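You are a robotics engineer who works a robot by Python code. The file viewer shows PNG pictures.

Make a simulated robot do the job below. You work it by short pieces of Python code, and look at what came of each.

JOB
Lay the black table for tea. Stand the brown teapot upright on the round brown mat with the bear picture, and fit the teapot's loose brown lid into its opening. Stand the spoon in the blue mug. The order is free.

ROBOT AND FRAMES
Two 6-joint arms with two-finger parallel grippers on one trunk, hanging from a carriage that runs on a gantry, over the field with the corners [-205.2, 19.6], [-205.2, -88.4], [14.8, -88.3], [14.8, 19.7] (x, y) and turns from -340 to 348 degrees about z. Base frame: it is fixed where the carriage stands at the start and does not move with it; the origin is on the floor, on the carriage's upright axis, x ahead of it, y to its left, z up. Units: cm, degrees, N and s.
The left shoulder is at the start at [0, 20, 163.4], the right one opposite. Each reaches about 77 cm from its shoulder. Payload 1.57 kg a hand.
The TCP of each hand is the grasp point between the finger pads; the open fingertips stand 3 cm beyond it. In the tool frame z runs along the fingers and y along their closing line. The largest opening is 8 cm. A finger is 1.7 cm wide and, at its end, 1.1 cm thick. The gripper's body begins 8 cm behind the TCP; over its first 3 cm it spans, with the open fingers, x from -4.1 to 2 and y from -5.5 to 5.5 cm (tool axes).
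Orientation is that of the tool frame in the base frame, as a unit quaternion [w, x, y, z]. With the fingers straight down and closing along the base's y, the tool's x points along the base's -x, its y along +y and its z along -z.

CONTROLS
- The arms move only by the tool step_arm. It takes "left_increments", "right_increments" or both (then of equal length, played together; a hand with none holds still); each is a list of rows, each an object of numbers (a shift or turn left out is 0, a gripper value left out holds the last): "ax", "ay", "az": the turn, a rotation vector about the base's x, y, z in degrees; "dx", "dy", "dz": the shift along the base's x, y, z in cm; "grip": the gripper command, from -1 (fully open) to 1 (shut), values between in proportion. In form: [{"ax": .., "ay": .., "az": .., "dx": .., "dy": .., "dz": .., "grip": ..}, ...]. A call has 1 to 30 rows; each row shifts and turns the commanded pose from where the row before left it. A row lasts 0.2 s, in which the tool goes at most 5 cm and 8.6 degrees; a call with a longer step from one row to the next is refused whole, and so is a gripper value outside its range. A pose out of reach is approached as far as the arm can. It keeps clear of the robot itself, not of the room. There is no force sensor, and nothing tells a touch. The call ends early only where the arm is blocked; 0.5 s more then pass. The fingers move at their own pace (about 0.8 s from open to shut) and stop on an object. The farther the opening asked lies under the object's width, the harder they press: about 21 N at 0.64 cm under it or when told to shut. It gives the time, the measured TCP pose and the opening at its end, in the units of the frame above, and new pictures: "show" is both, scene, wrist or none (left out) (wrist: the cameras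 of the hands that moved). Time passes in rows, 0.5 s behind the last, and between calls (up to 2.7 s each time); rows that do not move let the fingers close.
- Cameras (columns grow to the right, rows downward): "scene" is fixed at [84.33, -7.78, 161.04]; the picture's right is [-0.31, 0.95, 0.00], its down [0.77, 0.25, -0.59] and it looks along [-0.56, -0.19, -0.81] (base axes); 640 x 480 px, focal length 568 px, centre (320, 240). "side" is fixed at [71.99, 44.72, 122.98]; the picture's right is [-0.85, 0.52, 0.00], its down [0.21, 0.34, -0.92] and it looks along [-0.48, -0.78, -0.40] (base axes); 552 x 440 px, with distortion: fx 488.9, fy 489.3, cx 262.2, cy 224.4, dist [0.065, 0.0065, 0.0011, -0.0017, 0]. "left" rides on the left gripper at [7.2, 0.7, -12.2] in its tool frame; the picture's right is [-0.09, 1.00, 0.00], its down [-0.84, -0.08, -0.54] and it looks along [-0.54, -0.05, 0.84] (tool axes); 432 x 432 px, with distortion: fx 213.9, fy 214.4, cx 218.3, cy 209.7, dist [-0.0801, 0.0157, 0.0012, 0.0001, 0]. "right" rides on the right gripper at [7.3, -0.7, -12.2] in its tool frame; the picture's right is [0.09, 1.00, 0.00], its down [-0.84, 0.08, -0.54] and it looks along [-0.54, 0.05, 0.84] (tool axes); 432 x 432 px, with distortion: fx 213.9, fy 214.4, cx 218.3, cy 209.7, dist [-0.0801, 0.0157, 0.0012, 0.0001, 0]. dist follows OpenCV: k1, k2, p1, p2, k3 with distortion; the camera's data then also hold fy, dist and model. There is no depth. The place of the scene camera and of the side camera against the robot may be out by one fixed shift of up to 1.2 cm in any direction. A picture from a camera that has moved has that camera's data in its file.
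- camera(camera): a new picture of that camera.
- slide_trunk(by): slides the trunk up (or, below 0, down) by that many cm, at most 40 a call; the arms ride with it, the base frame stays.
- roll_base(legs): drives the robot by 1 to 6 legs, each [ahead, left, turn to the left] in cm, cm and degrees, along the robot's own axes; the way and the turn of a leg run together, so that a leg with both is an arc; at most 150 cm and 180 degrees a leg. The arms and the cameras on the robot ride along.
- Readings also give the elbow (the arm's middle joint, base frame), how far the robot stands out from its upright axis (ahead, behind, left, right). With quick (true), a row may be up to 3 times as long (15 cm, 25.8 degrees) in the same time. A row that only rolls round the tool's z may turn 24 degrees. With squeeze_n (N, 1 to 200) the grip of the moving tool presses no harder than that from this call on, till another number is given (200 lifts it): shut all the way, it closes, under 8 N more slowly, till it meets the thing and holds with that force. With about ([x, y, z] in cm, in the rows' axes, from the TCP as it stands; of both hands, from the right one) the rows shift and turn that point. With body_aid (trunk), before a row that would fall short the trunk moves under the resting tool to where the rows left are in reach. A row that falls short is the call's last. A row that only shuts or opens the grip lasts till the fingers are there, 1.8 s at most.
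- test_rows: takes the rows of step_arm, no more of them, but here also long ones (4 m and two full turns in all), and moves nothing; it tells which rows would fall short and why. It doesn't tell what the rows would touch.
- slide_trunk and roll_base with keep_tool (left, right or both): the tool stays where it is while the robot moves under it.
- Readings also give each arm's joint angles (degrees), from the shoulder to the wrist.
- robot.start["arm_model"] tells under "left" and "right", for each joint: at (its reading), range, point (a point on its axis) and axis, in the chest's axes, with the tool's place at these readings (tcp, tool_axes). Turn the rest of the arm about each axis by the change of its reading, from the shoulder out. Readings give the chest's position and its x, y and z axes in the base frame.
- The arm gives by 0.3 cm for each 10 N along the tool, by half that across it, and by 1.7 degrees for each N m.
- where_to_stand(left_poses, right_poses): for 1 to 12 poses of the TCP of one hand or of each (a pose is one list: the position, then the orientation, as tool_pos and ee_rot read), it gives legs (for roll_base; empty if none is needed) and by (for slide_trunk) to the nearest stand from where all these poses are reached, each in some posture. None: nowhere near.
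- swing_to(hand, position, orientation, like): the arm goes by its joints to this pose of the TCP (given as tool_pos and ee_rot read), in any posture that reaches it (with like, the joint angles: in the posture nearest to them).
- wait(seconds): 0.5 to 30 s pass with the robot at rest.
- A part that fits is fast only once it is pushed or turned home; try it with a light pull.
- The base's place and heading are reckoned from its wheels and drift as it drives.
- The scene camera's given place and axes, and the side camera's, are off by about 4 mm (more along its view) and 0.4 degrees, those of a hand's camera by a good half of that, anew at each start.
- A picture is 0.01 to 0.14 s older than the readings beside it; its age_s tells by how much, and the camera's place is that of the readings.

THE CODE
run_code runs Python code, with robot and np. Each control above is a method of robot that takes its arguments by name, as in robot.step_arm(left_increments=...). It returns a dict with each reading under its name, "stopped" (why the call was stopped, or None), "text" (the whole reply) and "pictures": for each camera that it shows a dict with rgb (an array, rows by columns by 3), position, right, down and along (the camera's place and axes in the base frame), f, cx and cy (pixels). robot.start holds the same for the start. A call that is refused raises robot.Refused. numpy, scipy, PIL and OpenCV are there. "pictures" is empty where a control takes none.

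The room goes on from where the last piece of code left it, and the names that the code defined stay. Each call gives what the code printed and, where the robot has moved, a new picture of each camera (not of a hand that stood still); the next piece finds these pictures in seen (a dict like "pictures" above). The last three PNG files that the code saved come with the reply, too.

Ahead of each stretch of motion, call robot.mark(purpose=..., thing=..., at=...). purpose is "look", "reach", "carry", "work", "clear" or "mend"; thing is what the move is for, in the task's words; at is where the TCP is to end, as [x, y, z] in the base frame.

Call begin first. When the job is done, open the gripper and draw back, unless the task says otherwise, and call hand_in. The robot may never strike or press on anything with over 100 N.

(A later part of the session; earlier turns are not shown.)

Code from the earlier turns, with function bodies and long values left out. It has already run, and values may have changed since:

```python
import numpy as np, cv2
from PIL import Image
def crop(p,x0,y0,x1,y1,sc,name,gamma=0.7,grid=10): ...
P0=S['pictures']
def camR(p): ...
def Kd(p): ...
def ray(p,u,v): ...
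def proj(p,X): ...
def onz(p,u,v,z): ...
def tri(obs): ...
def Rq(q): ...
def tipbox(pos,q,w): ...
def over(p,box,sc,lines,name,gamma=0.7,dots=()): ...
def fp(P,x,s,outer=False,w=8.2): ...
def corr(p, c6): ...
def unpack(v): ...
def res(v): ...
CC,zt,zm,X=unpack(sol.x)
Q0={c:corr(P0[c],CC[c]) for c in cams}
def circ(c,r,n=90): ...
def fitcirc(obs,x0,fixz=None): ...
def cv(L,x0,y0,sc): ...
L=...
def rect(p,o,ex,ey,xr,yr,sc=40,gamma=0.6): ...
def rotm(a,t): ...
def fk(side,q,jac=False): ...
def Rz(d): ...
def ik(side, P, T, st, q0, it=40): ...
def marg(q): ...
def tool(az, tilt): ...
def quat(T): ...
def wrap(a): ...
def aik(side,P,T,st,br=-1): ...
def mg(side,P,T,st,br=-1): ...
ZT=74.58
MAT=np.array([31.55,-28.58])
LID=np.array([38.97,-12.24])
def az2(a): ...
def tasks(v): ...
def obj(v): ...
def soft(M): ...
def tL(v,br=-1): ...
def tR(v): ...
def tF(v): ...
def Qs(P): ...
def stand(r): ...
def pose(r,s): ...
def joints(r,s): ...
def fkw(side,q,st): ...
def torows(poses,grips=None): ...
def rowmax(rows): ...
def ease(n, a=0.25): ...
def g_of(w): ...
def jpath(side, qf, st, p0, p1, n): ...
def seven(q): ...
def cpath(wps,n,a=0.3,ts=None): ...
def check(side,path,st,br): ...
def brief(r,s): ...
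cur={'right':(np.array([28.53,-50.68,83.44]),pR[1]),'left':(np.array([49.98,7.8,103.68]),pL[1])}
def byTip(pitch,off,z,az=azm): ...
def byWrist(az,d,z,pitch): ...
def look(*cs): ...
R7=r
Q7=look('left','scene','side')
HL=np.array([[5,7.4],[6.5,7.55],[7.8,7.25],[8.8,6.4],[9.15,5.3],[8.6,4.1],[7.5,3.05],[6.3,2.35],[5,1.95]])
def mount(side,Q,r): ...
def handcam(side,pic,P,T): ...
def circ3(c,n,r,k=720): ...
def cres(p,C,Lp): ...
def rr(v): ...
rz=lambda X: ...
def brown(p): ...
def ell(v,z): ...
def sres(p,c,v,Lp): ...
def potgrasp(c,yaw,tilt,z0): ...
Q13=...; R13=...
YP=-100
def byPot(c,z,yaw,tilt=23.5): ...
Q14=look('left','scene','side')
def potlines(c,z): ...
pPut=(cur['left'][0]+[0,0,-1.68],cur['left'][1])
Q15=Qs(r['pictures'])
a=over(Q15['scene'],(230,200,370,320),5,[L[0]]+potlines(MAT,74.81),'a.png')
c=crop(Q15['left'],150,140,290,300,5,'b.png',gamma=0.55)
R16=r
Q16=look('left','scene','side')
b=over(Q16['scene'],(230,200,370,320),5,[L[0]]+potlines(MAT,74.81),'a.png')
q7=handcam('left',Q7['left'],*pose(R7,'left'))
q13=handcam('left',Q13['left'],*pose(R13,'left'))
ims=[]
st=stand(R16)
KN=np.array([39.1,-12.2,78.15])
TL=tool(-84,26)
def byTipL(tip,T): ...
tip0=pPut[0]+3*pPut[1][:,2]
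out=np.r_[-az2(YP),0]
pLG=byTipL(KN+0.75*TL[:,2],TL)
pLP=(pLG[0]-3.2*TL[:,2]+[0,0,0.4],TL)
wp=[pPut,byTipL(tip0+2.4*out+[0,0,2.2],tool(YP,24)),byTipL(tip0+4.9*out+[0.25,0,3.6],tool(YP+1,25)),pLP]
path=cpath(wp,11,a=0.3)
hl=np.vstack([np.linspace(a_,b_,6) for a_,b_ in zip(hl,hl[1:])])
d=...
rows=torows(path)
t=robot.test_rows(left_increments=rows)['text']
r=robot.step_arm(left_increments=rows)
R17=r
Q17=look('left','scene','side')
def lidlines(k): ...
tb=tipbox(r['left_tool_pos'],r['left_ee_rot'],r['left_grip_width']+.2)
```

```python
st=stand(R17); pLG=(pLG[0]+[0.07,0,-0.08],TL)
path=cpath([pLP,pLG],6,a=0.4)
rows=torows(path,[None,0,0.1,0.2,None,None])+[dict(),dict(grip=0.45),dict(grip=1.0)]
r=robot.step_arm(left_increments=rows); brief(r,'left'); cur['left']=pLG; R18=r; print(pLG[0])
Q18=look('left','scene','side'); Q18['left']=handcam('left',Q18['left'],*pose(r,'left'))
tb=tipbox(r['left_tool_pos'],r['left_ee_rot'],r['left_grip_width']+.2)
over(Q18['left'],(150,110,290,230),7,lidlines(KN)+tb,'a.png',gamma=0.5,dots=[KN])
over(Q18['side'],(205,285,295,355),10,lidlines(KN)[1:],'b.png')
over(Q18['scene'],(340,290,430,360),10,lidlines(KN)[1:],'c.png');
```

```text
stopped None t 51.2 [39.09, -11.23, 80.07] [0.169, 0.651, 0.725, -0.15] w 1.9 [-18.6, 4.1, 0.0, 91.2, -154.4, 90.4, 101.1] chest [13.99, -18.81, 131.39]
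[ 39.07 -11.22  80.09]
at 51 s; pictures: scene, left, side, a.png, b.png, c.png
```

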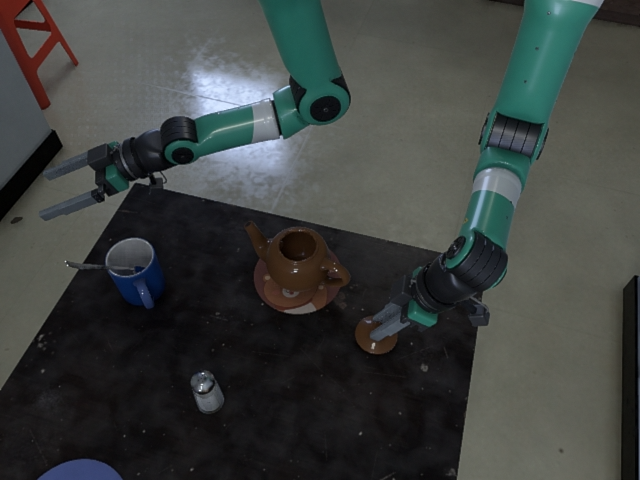

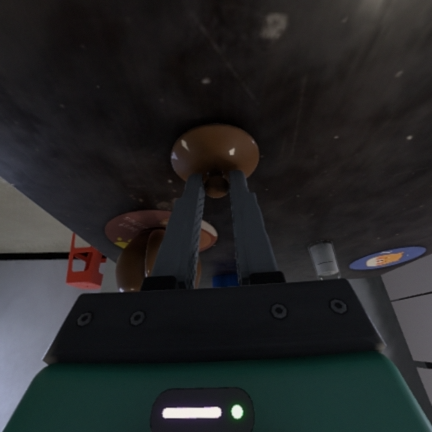

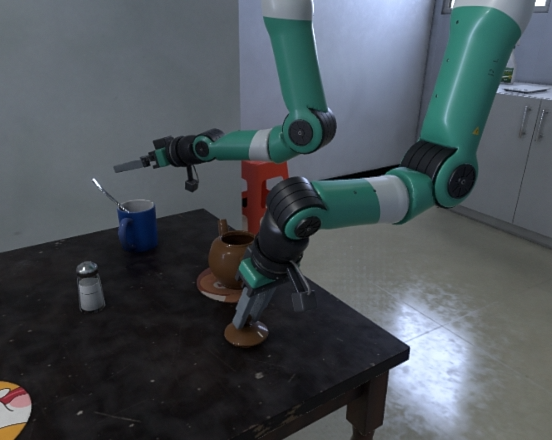

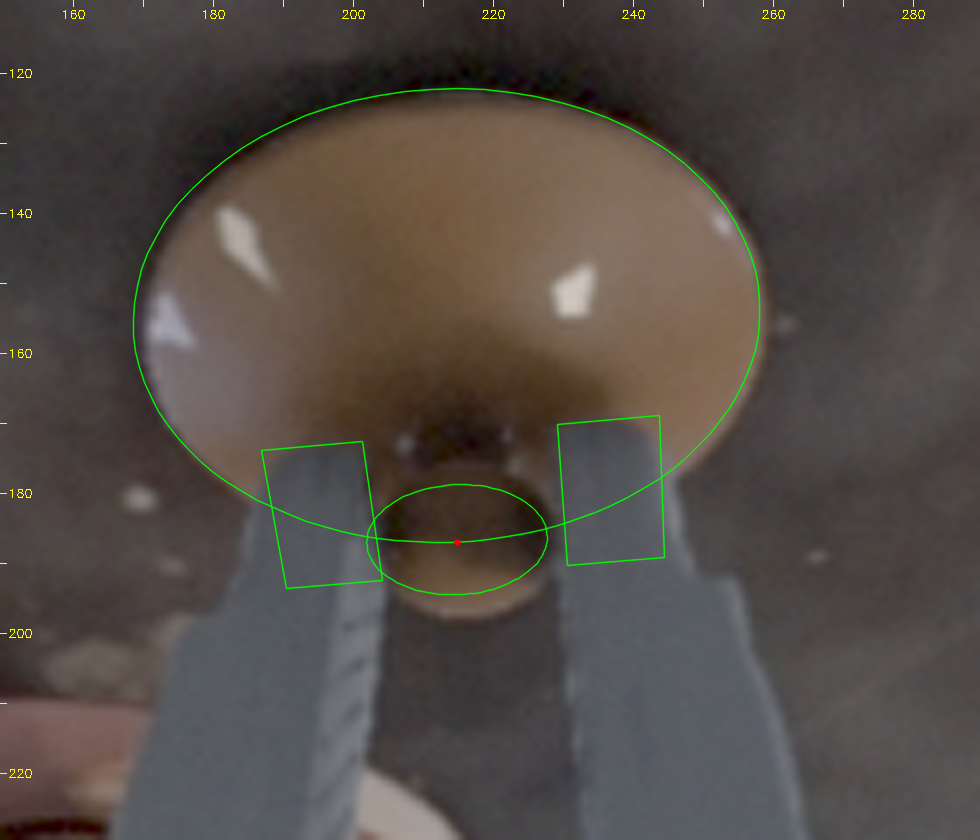

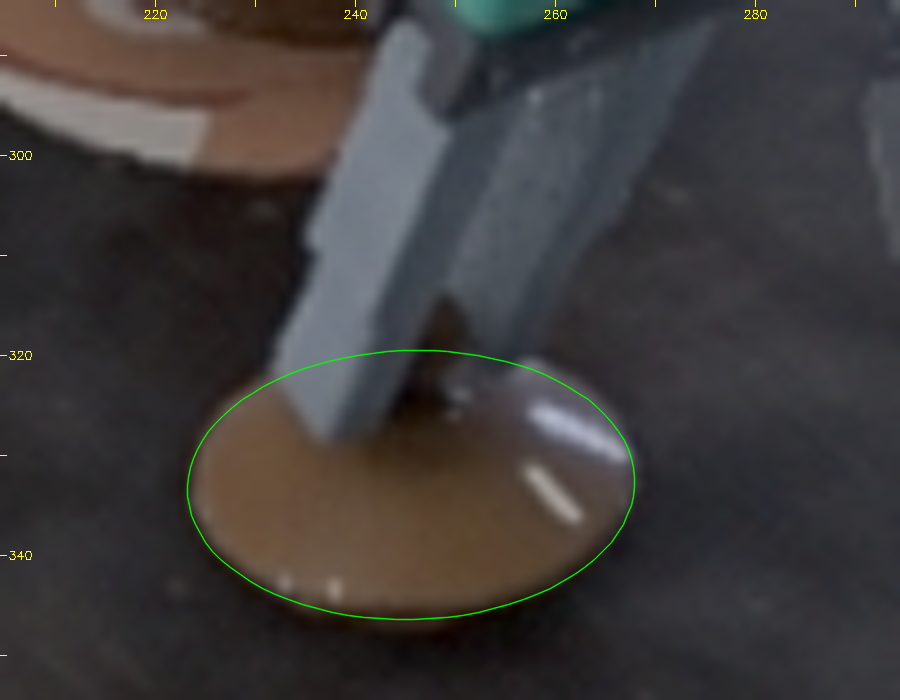

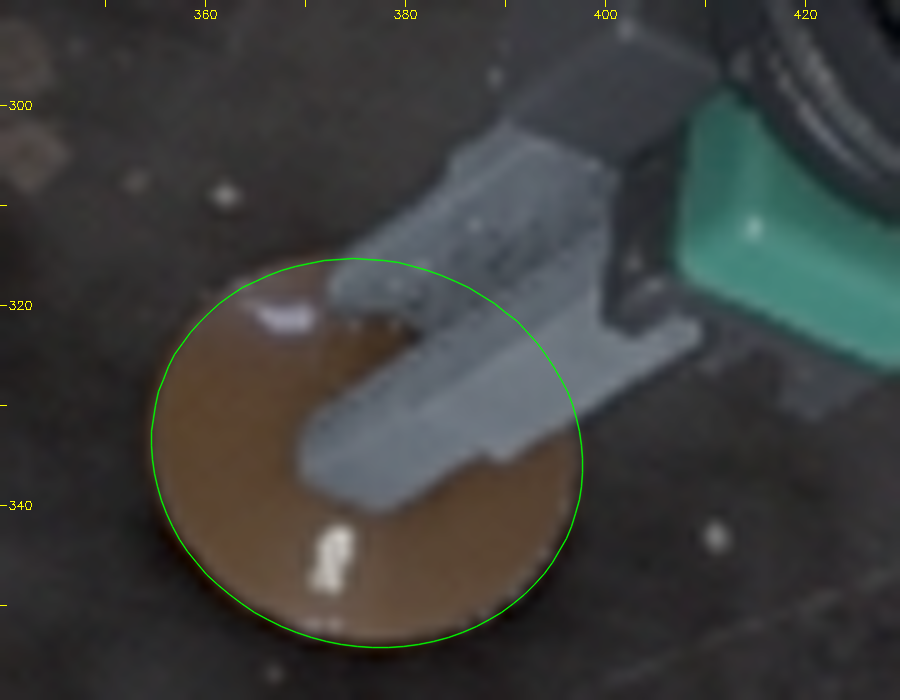

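```python
st=stand(R18); KNh=np.array([39.17,-12.2,78.15]); kn_t=TL.T@(KNh-pLG[0]); print(kn_t)
def byKnob(k,yaw): T=tool(yaw,26); return np.array(k)-T@kn_t,T
D=np.array([-7.5,-16.25]); YL=-97
wp=[pLG,byKnob(KNh+[0,-0.2,5],-83),byKnob(KNh+[-0.5,-1.7,9.3],-82),byKnob(KNh+[-3.3,-7.5,11.1],-87),byKnob(KNh+[*D,10.15],YL)]
path=cpath(wp,16,a=0.25)
pot=np.vstack([hl+[0,0,.55],hl+out*.55,circ([*MAT,83.85],3.4),circ([*MAT,82.5],4.6),circ([*MAT,79.5],5.55)])
for P,T in path:
    k=P+T@kn_t; rr_=np.linalg.norm(pot[:,:2]-k[:2],axis=1); d=np.hypot(np.maximum(rr_-3.6,0),np.maximum(k[2]-3.57-pot[:,2],0))
    print(k,aik('left',P,T,st,1)[0].round(0),'clear',d.min().round(1))
rows=torows(path); print(rowmax(rows)); t=robot.test_rows(left_increments=rows)['text']; print(t)
```

```text
[-0.04 -0.    2.18]
[ 39.17 -12.2   78.15] [ -19.    4.   91. -154.   91.  101.] clear 5.4
[ 39.17 -12.2   78.62] [ -19.    4.   92. -154.   92.  102.] clear 5.4
[ 39.17 -12.22  79.6 ] [ -19.    4.   95. -154.   94.  103.] clear 5.4
[ 39.17 -12.27  81.07] [ -19.    4.   98. -154.   97.  105.] clear 5.4
[ 39.17 -12.39  83.01] [ -19.    4.  103. -154.  101.  107.] clear 5.3
[ 39.06 -12.79  85.16] [ -20.    5.  107. -154.  105.  111.] clear 5.2
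[ 38.78 -13.59  87.06] [ -22.    5.  112. -154.  108.  115.] clear 5.0
[ 38.32 -14.72  88.01] [ -24.    6.  114. -154.  109.  118.] clear 4.6
[ 37.46 -16.5   88.73] [ -28.    6.  116. -154.  110.  120.] clear 3.7
[ 36.45 -18.52  89.17] [ -32.    6.  117. -154.  110.  123.] clear 3.0
[ 35.54 -20.39  89.25] [ -36.    6.  117. -155.  110.  125.] clear 2.8
[ 34.67 -22.2   89.23] [ -40.    6.  116. -155.  109.  126.] clear 1.8
[ 33.79 -24.02  89.13] [ -43.    7.  115. -156.  108.  127.] clear 1.7
[ 32.94 -25.81  88.92] [ -47.    8.  113. -156.  107.  128.] clear 1.5
[ 32.29 -27.15  88.66] [ -49.    8.  112. -157.  105.  128.] clear 1.2
[ 31.87 -28.03  88.43] [ -51.    9.  111. -157.  105.  129.] clear 1.0
[ 31.67 -28.45  88.3 ] [ -52.    9.  110. -157.  104.  129.] clear 0.9
(np.float64(2.2876016181496817), np.float64(2.1067555364853976))
every row is in reach
at 51 s; pictures: scene, side
```

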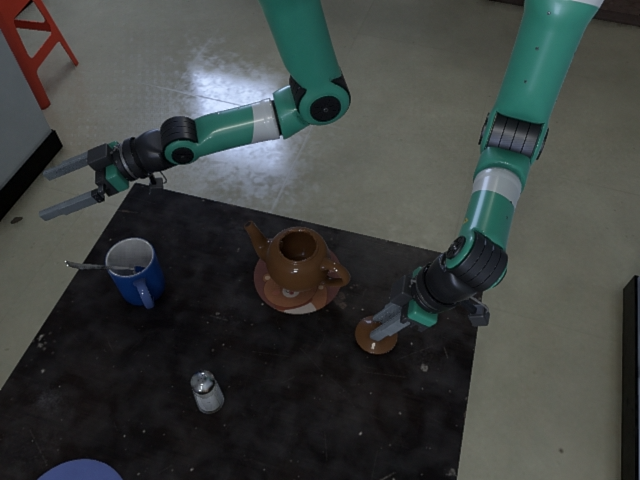

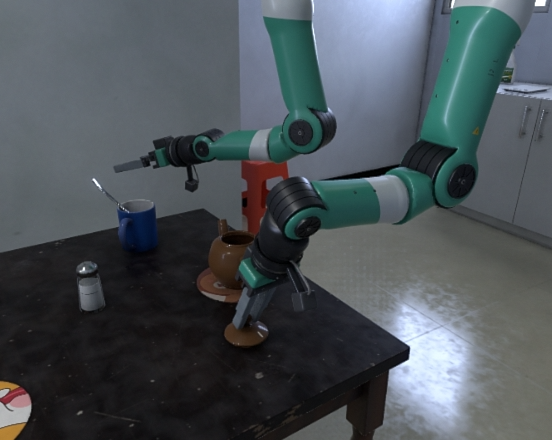

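```python
def avg(c,n=5):
    ps=[robot.camera(camera=c)['pictures'][c] for _ in range(n)]; p=dict(ps[0]); p['rgb']=np.mean([x['rgb'] for x in ps],0).round().astype(np.uint8); return corr(p,CC[c])
REF={c:avg(c) for c in('scene','side')}
robot.mark(purpose='carry',thing='teapot lid',at=byKnob(KNh+[*D,8.6],YL)[0].round(1).tolist())
r=robot.step_arm(left_increments=rows); brief(r,'left'); cur['left']=wp[-1]; R19=r; print(wp[-1][0])
Q19={c:avg(c) for c in('scene','side','left')}; Q19['left']=handcam('left',Q19['left'],*pose(r,'left'))
OP=np.array([31.5,-28.5]); LL=[circ([*OP,83.8],3.02),circ([*OP,75.5+10.15],3.55)]
a=over(REF['scene'],(262,205,332,275),10,LL[:1],'a.png',gamma=0.55);b=over(Q19['scene'],(262,205,332,275),10,LL,'a.png',gamma=0.55);Image.fromarray(np.hstack([a,b])).save('a.png')
a=over(REF['side'],(202,200,272,270),10,LL[:1],'b.png',gamma=0.55);b=over(Q19['side'],(202,200,272,270),10,LL,'b.png',gamma=0.55);Image.fromarray(np.hstack([a,b])).save('b.png')
over(Q19['left'],(140,70,290,220),7,LL,'c.png',gamma=0.5);
```

```text
stopped None t 55.0 [31.85, -27.33, 90.4] [0.148, 0.73, 0.646, -0.167] w 1.9 [-51.9, 9.1, 0.0, 110.2, -157.1, 104.6, 128.8] chest [13.99, -18.81, 131.39]
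[ 31.79 -27.47  90.24]
at 55 s; pictures: scene, left, side, a.png, b.png, c.png
```

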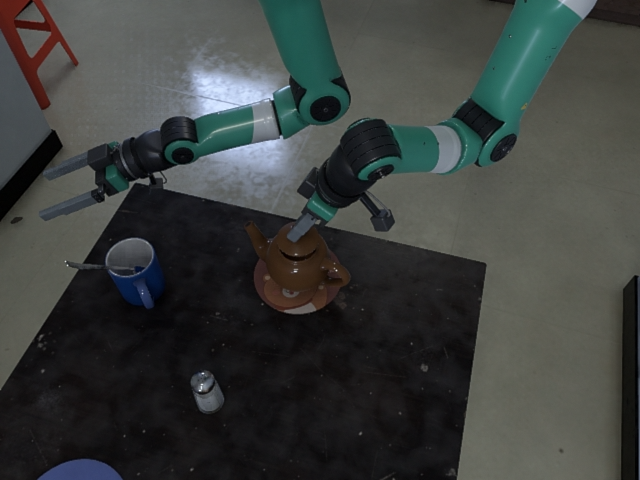

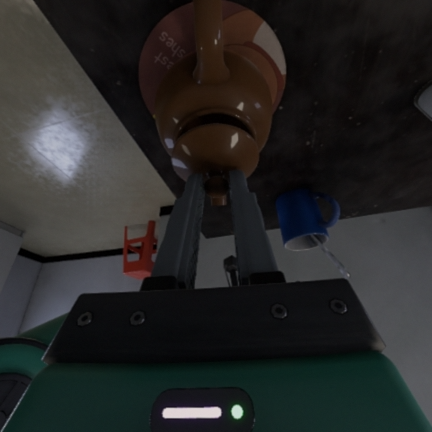

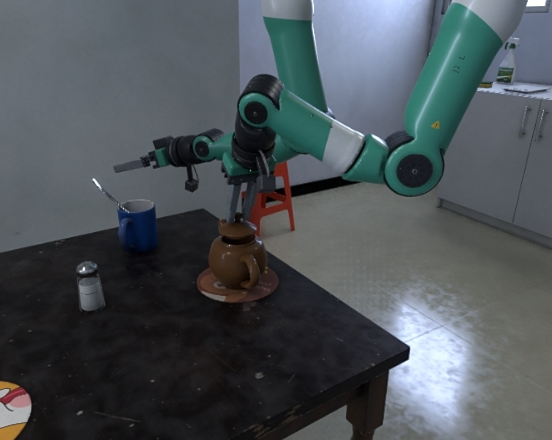

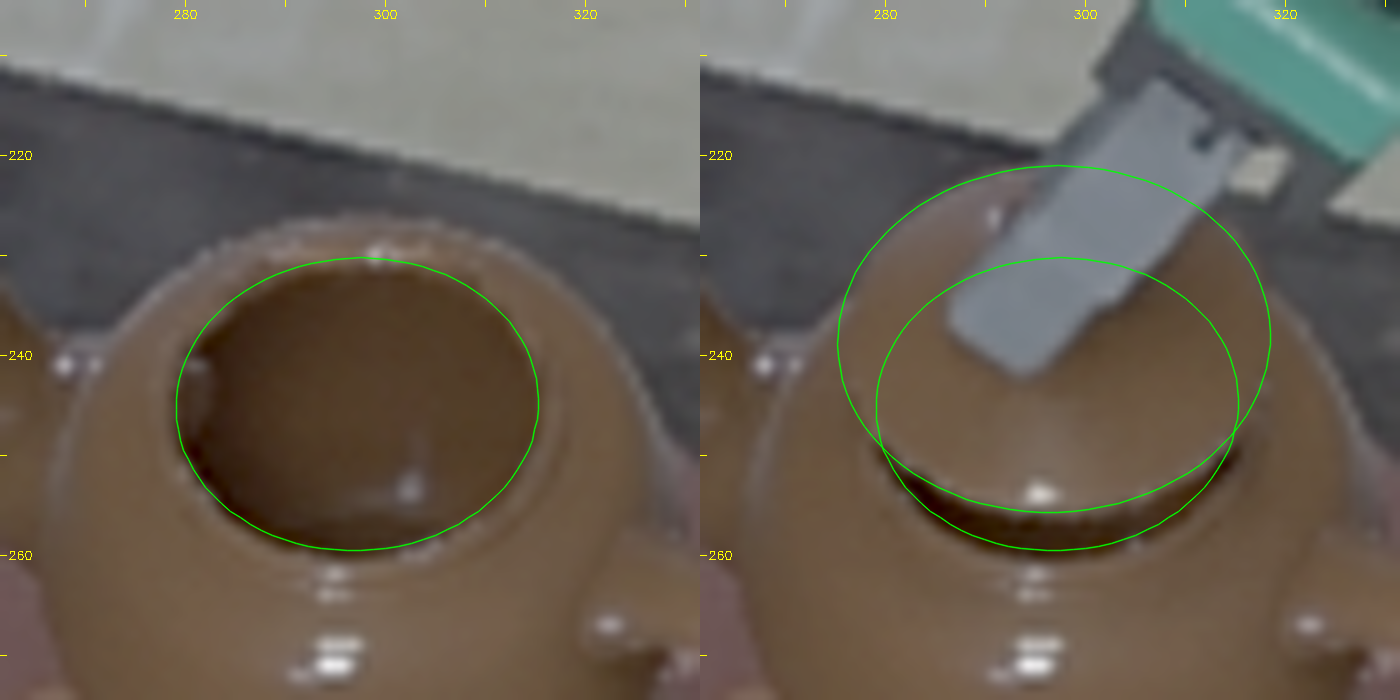

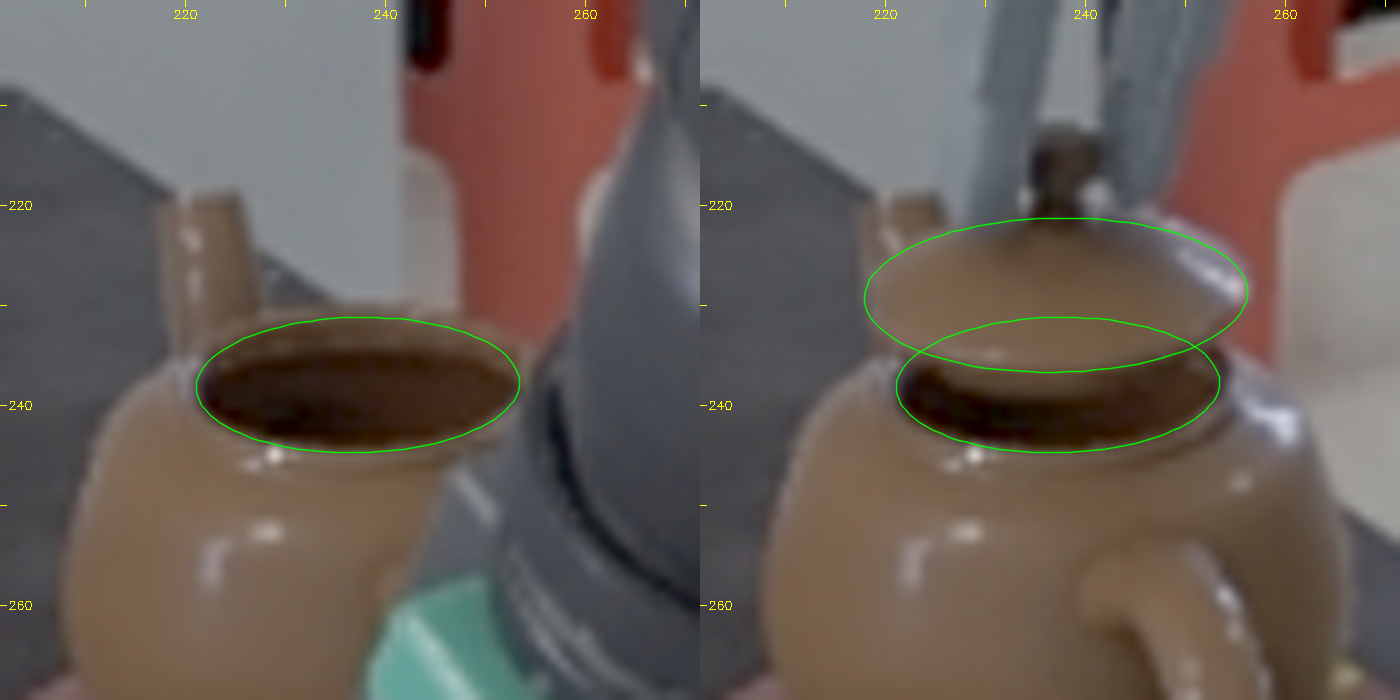

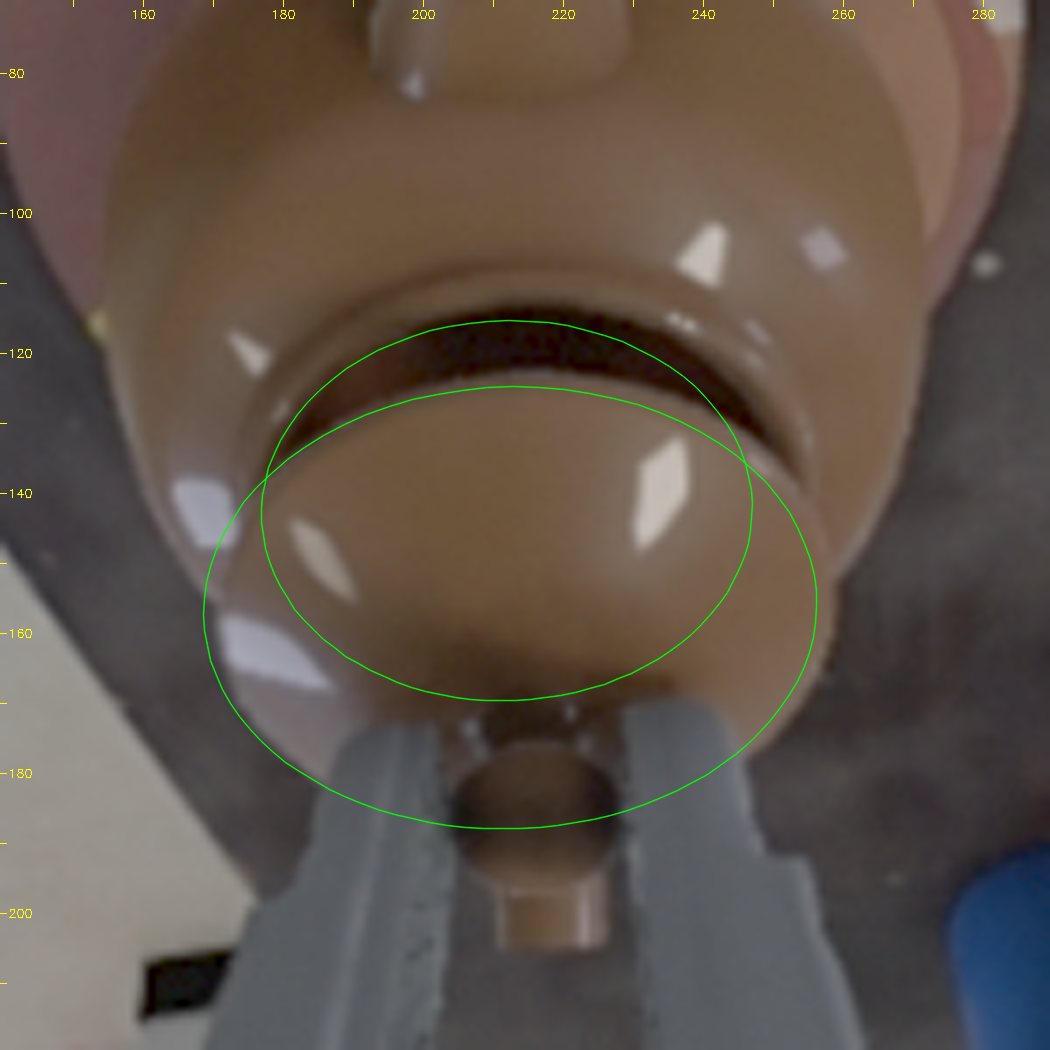

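```python
pS=(cur['left'][0]+[0.03,0,-1.8],cur['left'][1])
rows=torows(cpath([cur['left'],pS],7,a=0.4))+[dict()]
r=robot.step_arm(left_increments=rows); brief(r,'left'); cur['left']=pS; R20=r; print(pS[0],quat(pS[1]))
Q20={c:avg(c,3) for c in('scene','side','left')}; Q20['left']=handcam('left',Q20['left'],*pose(r,'left'))
LL=[circ([*OP,84.0],3.55)]
a=over(Q20['scene'],(262,205,332,275),10,[],'a.png',gamma=0.55);b=over(Q20['scene'],(262,205,332,275),10,LL,'a.png',gamma=0.55);Image.fromarray(np.hstack([a,b])).save('a.png')
a=over(Q20['side'],(202,200,272,270),10,[],'b.png',gamma=0.55);b=over(Q20['side'],(202,200,272,270),10,LL,'b.png',gamma=0.55);Image.fromarray(np.hstack([a,b])).save('b.png')
over(Q20['left'],(140,70,290,220),7,[],'c.png',gamma=0.5);
```

```text
stopped None t 56.8 [31.77, -27.45, 88.72] [0.15, 0.73, 0.645, -0.169] w 1.9 [-51.7, 7.9, 0.0, 107.3, -157.2, 100.6, 126.9] chest [13.99, -18.8, 131.4]
[ 31.82 -27.47  88.44] [0.14905707847551283, 0.7297600341864526, 0.645637139307964, -0.1684783790483554]
at 57 s; pictures: scene, left, side, a.png, b.png, c.png
```

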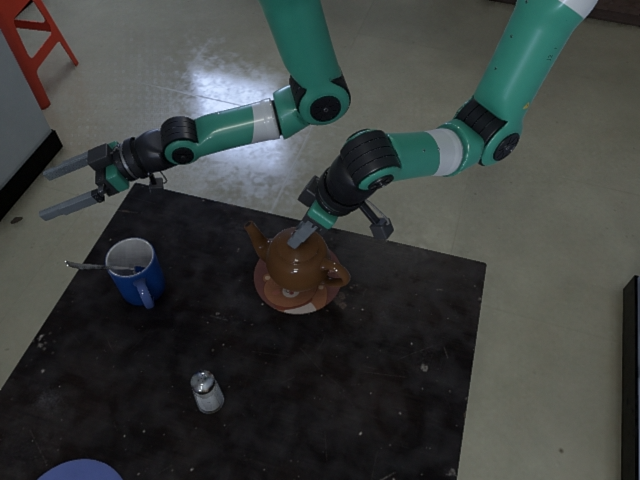

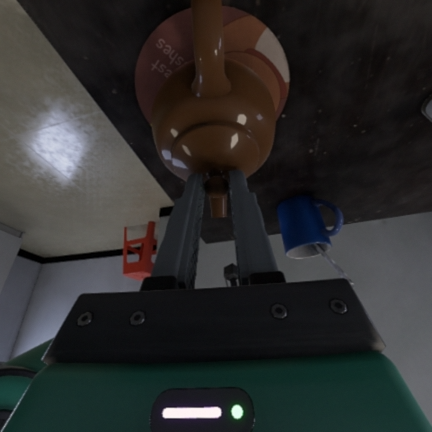

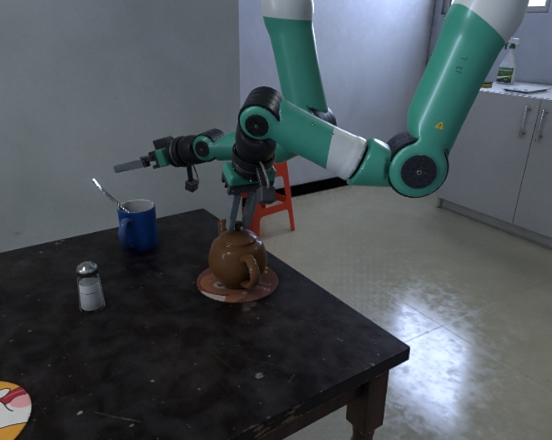

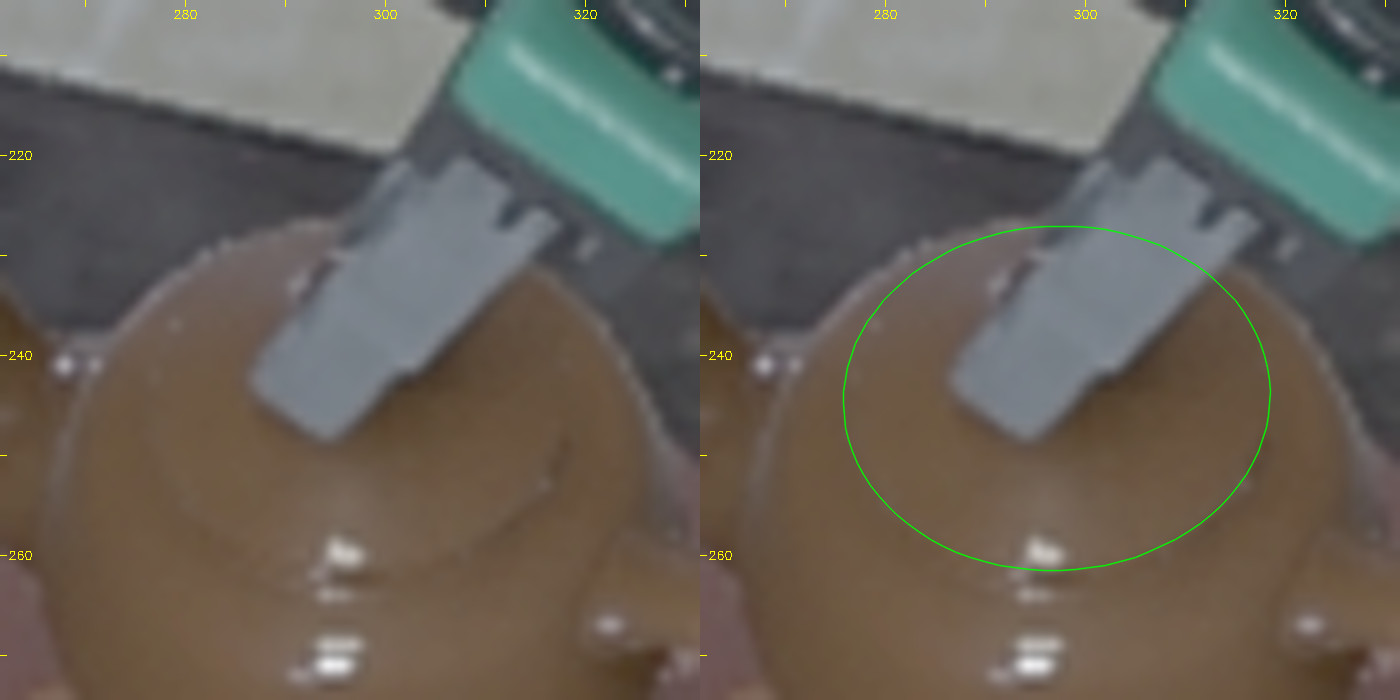

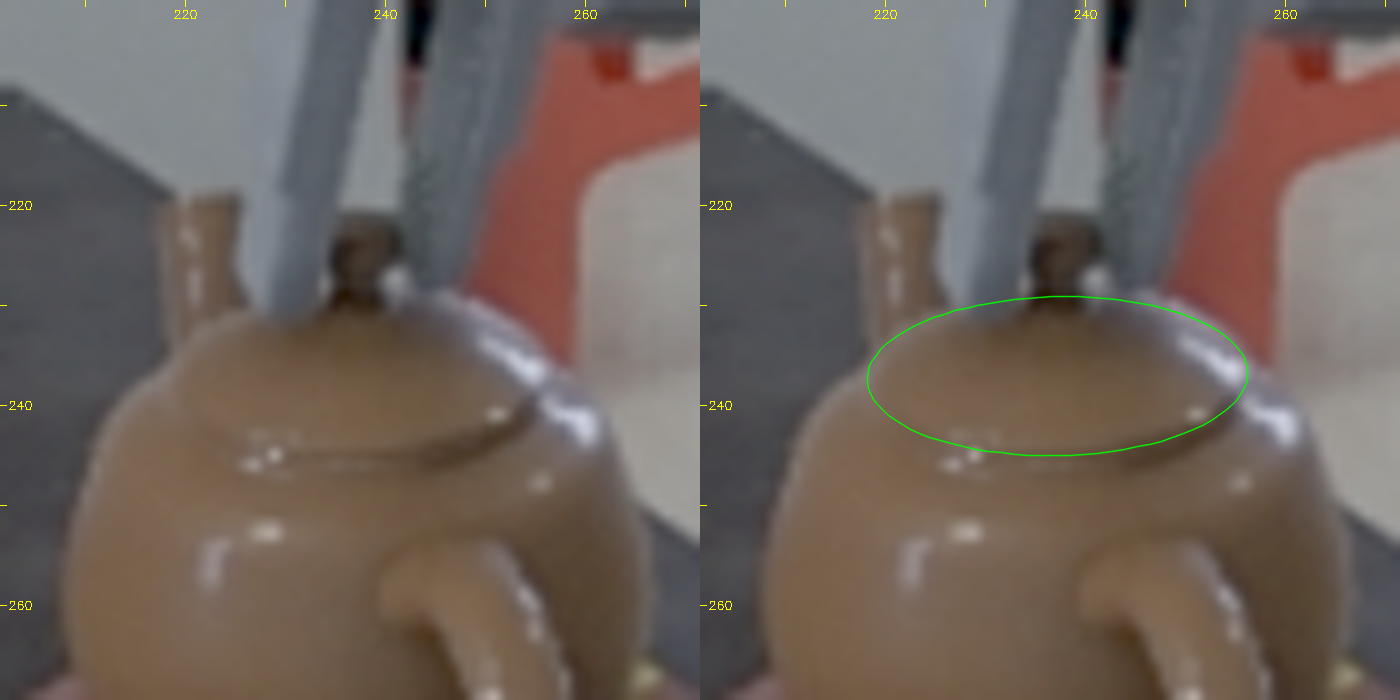

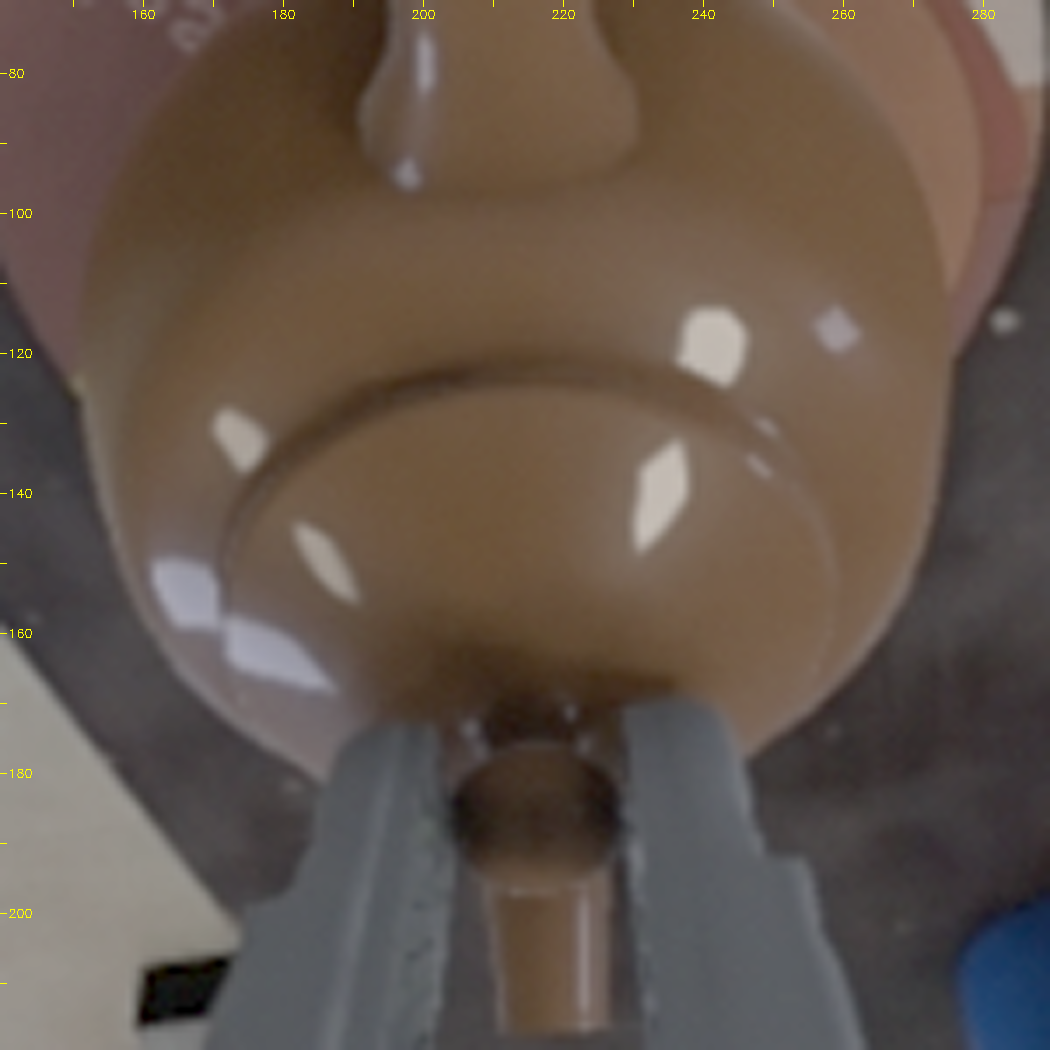

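```python
st=stand(R20)
p0=(pS[0]+[0,0,0.2],pS[1]); p1=(p0[0]-3.5*pS[1][:,2]+[0,0,0.5],pS[1]); p2=(np.array([36.5,-19.5,96.0]),tool(-85,23))
path=cpath([p0,p1,p2],9,a=0.3); check('left',path,st,1)
rows=[dict(dz=0.1,grip=0.45),dict(dz=0.1,grip=0.2),dict(grip=0.0)]+torows(path,list(np.linspace(-0.2,-1,5))+[None]*4)
t=robot.test_rows(left_increments=rows)['text']; print(t); assert 'every row' in t
robot.mark(purpose='clear',thing='teapot lid',at=p2[0].tolist())
r=robot.step_arm(left_increments=rows); brief(r,'left'); brief(r,'right'); R21=r
Q21={c:avg(c,3) for c in('scene','side')}
over(Q21['scene'],(230,200,370,320),7,[L[0]],'a.png',gamma=0.6); over(Q21['side'],(80,165,300,320),5,[L[0],L[3]],'b.png',gamma=0.6)
d=np.abs(Q21['scene']['rgb'].astype(int)-P0['scene']['rgb']).sum(2); Image.fromarray(np.clip(d*2,0,255).astype(np.uint8)).save('c.png')
```

```text
[ 31.82 -27.47  88.64] [ -52.    8.  107. -157.  101.  127.] 16.5
[ 31.82 -27.32  89.21] [ -52.    8.  108. -157.  102.  127.] 16.9
[ 31.86 -26.91  90.45] [ -51.    9.  111. -157.  105.  128.] 17.8
[ 31.98 -26.13  92.03] [ -50.    9.  114. -156.  109.  129.] 19.0
[ 32.25 -25.18  93.16] [ -48.   10.  117. -155.  112.  129.] 19.9
[ 32.9  -24.02  94.19] [ -46.   10.  119. -155.  115.  130.] 20.7
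[ 33.88 -22.67  95.06] [ -43.   11.  121. -155.  118.  131.] 21.2
[ 35.13 -21.12  95.69] [ -40.   12.  121. -155.  120.  132.] 21.6
[ 36.07 -20.01  95.94] [ -38.   13.  122. -156.  121.  132.] 21.6
[ 36.5 -19.5  96. ] [ -38.   13.  122. -156.  121.  132.] 21.6
left hand would fall short: row 9, 10, 11 (row 9: joint 5 at its end (1 is at the shoulder); short by 1.8 cm and 3.0 degrees; the last pose is in reach with the trunk moved by 5.0 cm; with body_aid the robot looks for a place from which the rows are in reach)
Traceback (most recent call last):
  File "code44", line 6, in <module>
    t=robot.test_rows(left_increments=rows)['text']; print(t); assert 'every row' in t
                                                                      ^^^^^^^^^^^^^^^^
AssertionError
at 57 s; pictures: scene, side
```

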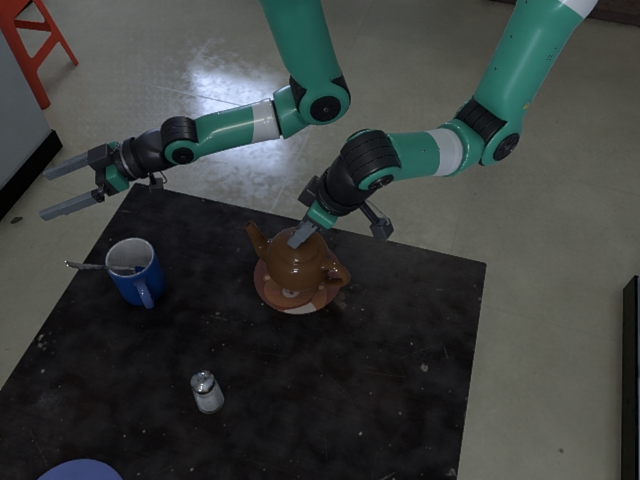

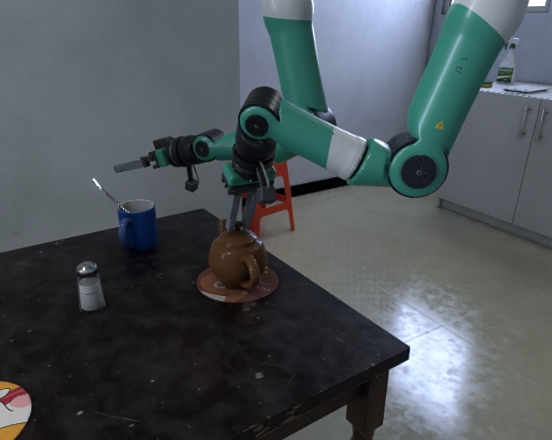

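```python
p1=(p0[0]-3.0*pS[1][:,2]+[0,0,0.5],tool(-95,26)); p2=(np.array([42.0,-15.0,93.5]),tool(-62,30))
path=cpath([p0,p1,p2],10,a=0.3); check('left',path,st,1)
rows=[dict(dz=0.1,grip=0.45),dict(dz=0.1,grip=0.2),dict(grip=0.0)]+torows(path,list(np.linspace(-0.2,-1,5))+[None]*5)
t=robot.test_rows(left_increments=rows)['text']; print(t); assert 'every row' in t
robot.mark(purpose='clear',thing='teapot lid',at=p2[0].tolist())
r=robot.step_arm(left_increments=rows); brief(r,'left'); brief(r,'right'); R21=r
Q21={c:avg(c,3) for c in('scene','side')}
over(Q21['scene'],(230,200,370,320),7,[L[0]],'a.png',gamma=0.6); over(Q21['side'],(80,165,300,320),5,[L[0],L[3]],'b.png',gamma=0.6)
d=np.abs(Q21['scene']['rgb'].astype(int)-P0['scene']['rgb']).sum(2); Image.fromarray(np.clip(d*2,0,255).astype(np.uint8)).save('c.png')
```

```text
[ 31.82 -27.47  88.64] [ -52.    8.  107. -157.  101.  127.] 16.5
[ 31.83 -27.19  89.55] [ -51.    8.  109. -157.  103.  128.] 17.2
[ 31.92 -26.52  91.42] [ -50.    9.  113. -157.  107.  130.] 18.7
[ 32.21 -25.3   92.19] [ -49.    8.  117. -156.  109.  131.] 19.8
[ 32.94 -23.86  92.64] [ -46.    7.  119. -156.  110.  132.] 20.6
[ 34.09 -22.3   92.99] [ -42.    6.  120. -156.  110.  133.] 21.1
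[ 35.65 -20.6   93.23] [ -38.    6.  121. -156.  110.  134.] 21.4
[ 37.59 -18.75  93.4 ] [ -34.    6.  121. -156.  109.  136.] 21.3
[ 39.74 -16.87  93.48] [ -30.    7.  120. -156.  107.  138.] 21.0
[ 41.28 -15.59  93.5 ] [ -27.    8.  119. -156.  105.  139.] 20.6
[ 42.  -15.   93.5] [ -26.    8.  118. -156.  105.  140.] 20.4
every row is in reach
stopped None t 60.0 [42.06, -14.9, 93.66] [0.222, 0.497, 0.828, -0.135] w 7.96 [-25.8, 8.0, 0.0, 118.3, -156.0, 105.1, 139.6] chest [13.99, -18.82, 131.39]
stopped None t 60.0 [36.9, -68.64, 89.37] [0.509, 0.405, 0.701, -0.293] w 7.99 [74.4, -23.4, 0.0, 106.7, -2.4, -11.3, 2.6] chest [13.99, -18.82, 131.39]
at 60 s; pictures: scene, left, side, a.png, b.png, c.png
```

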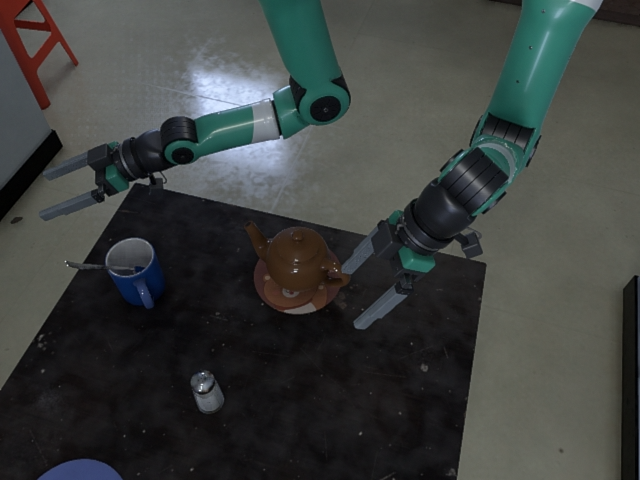

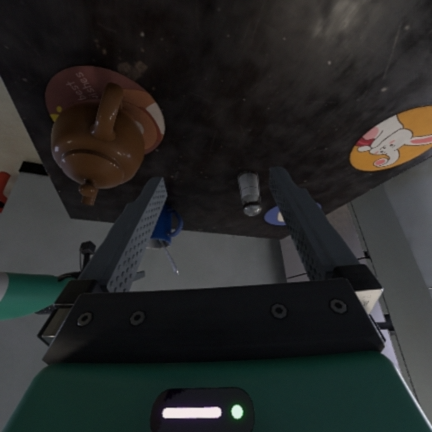

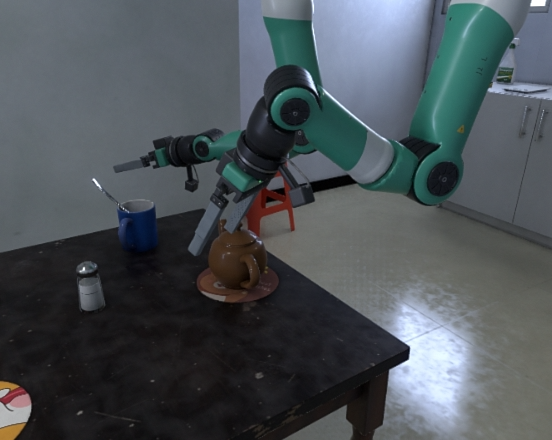

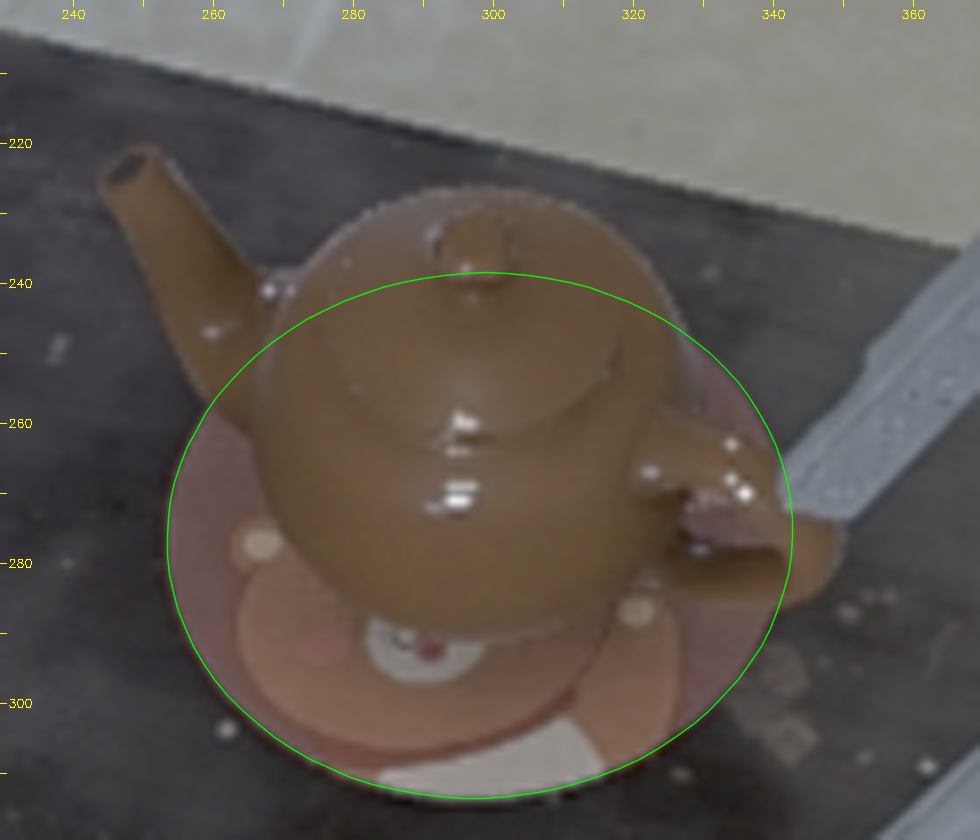

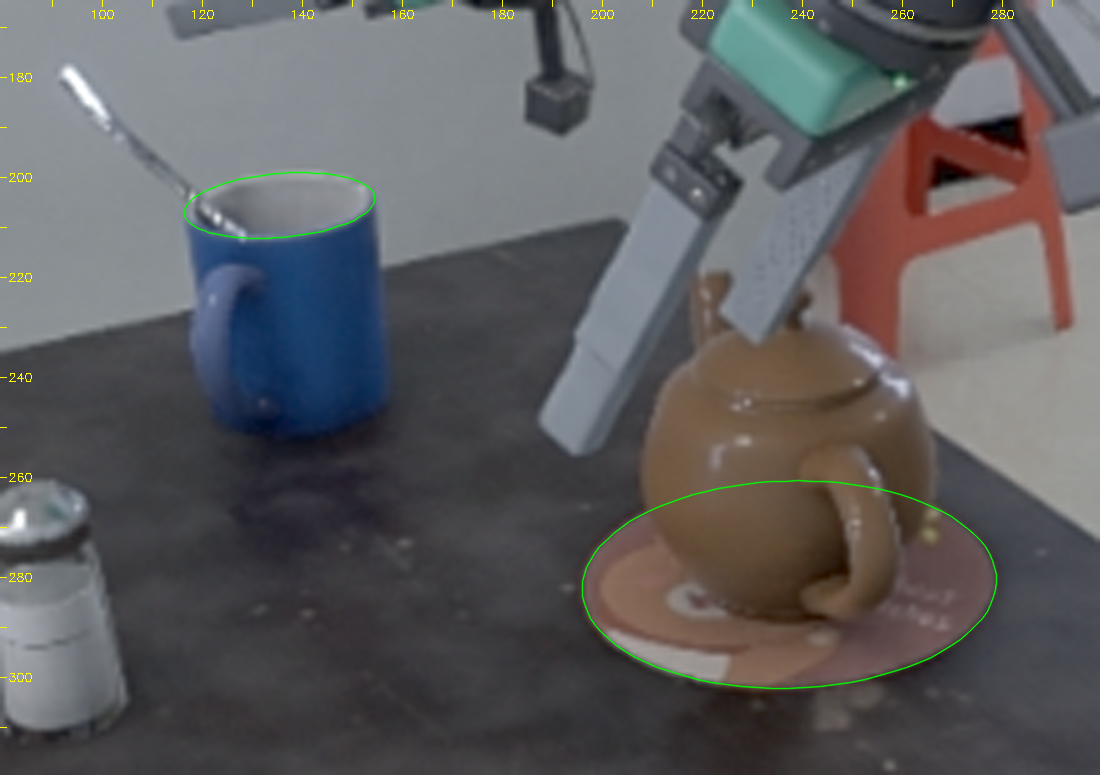

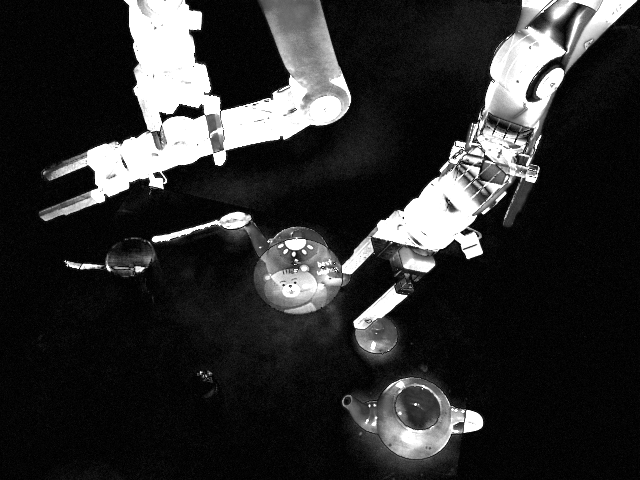

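Request:
hand_in()

```text
Handed in.
```

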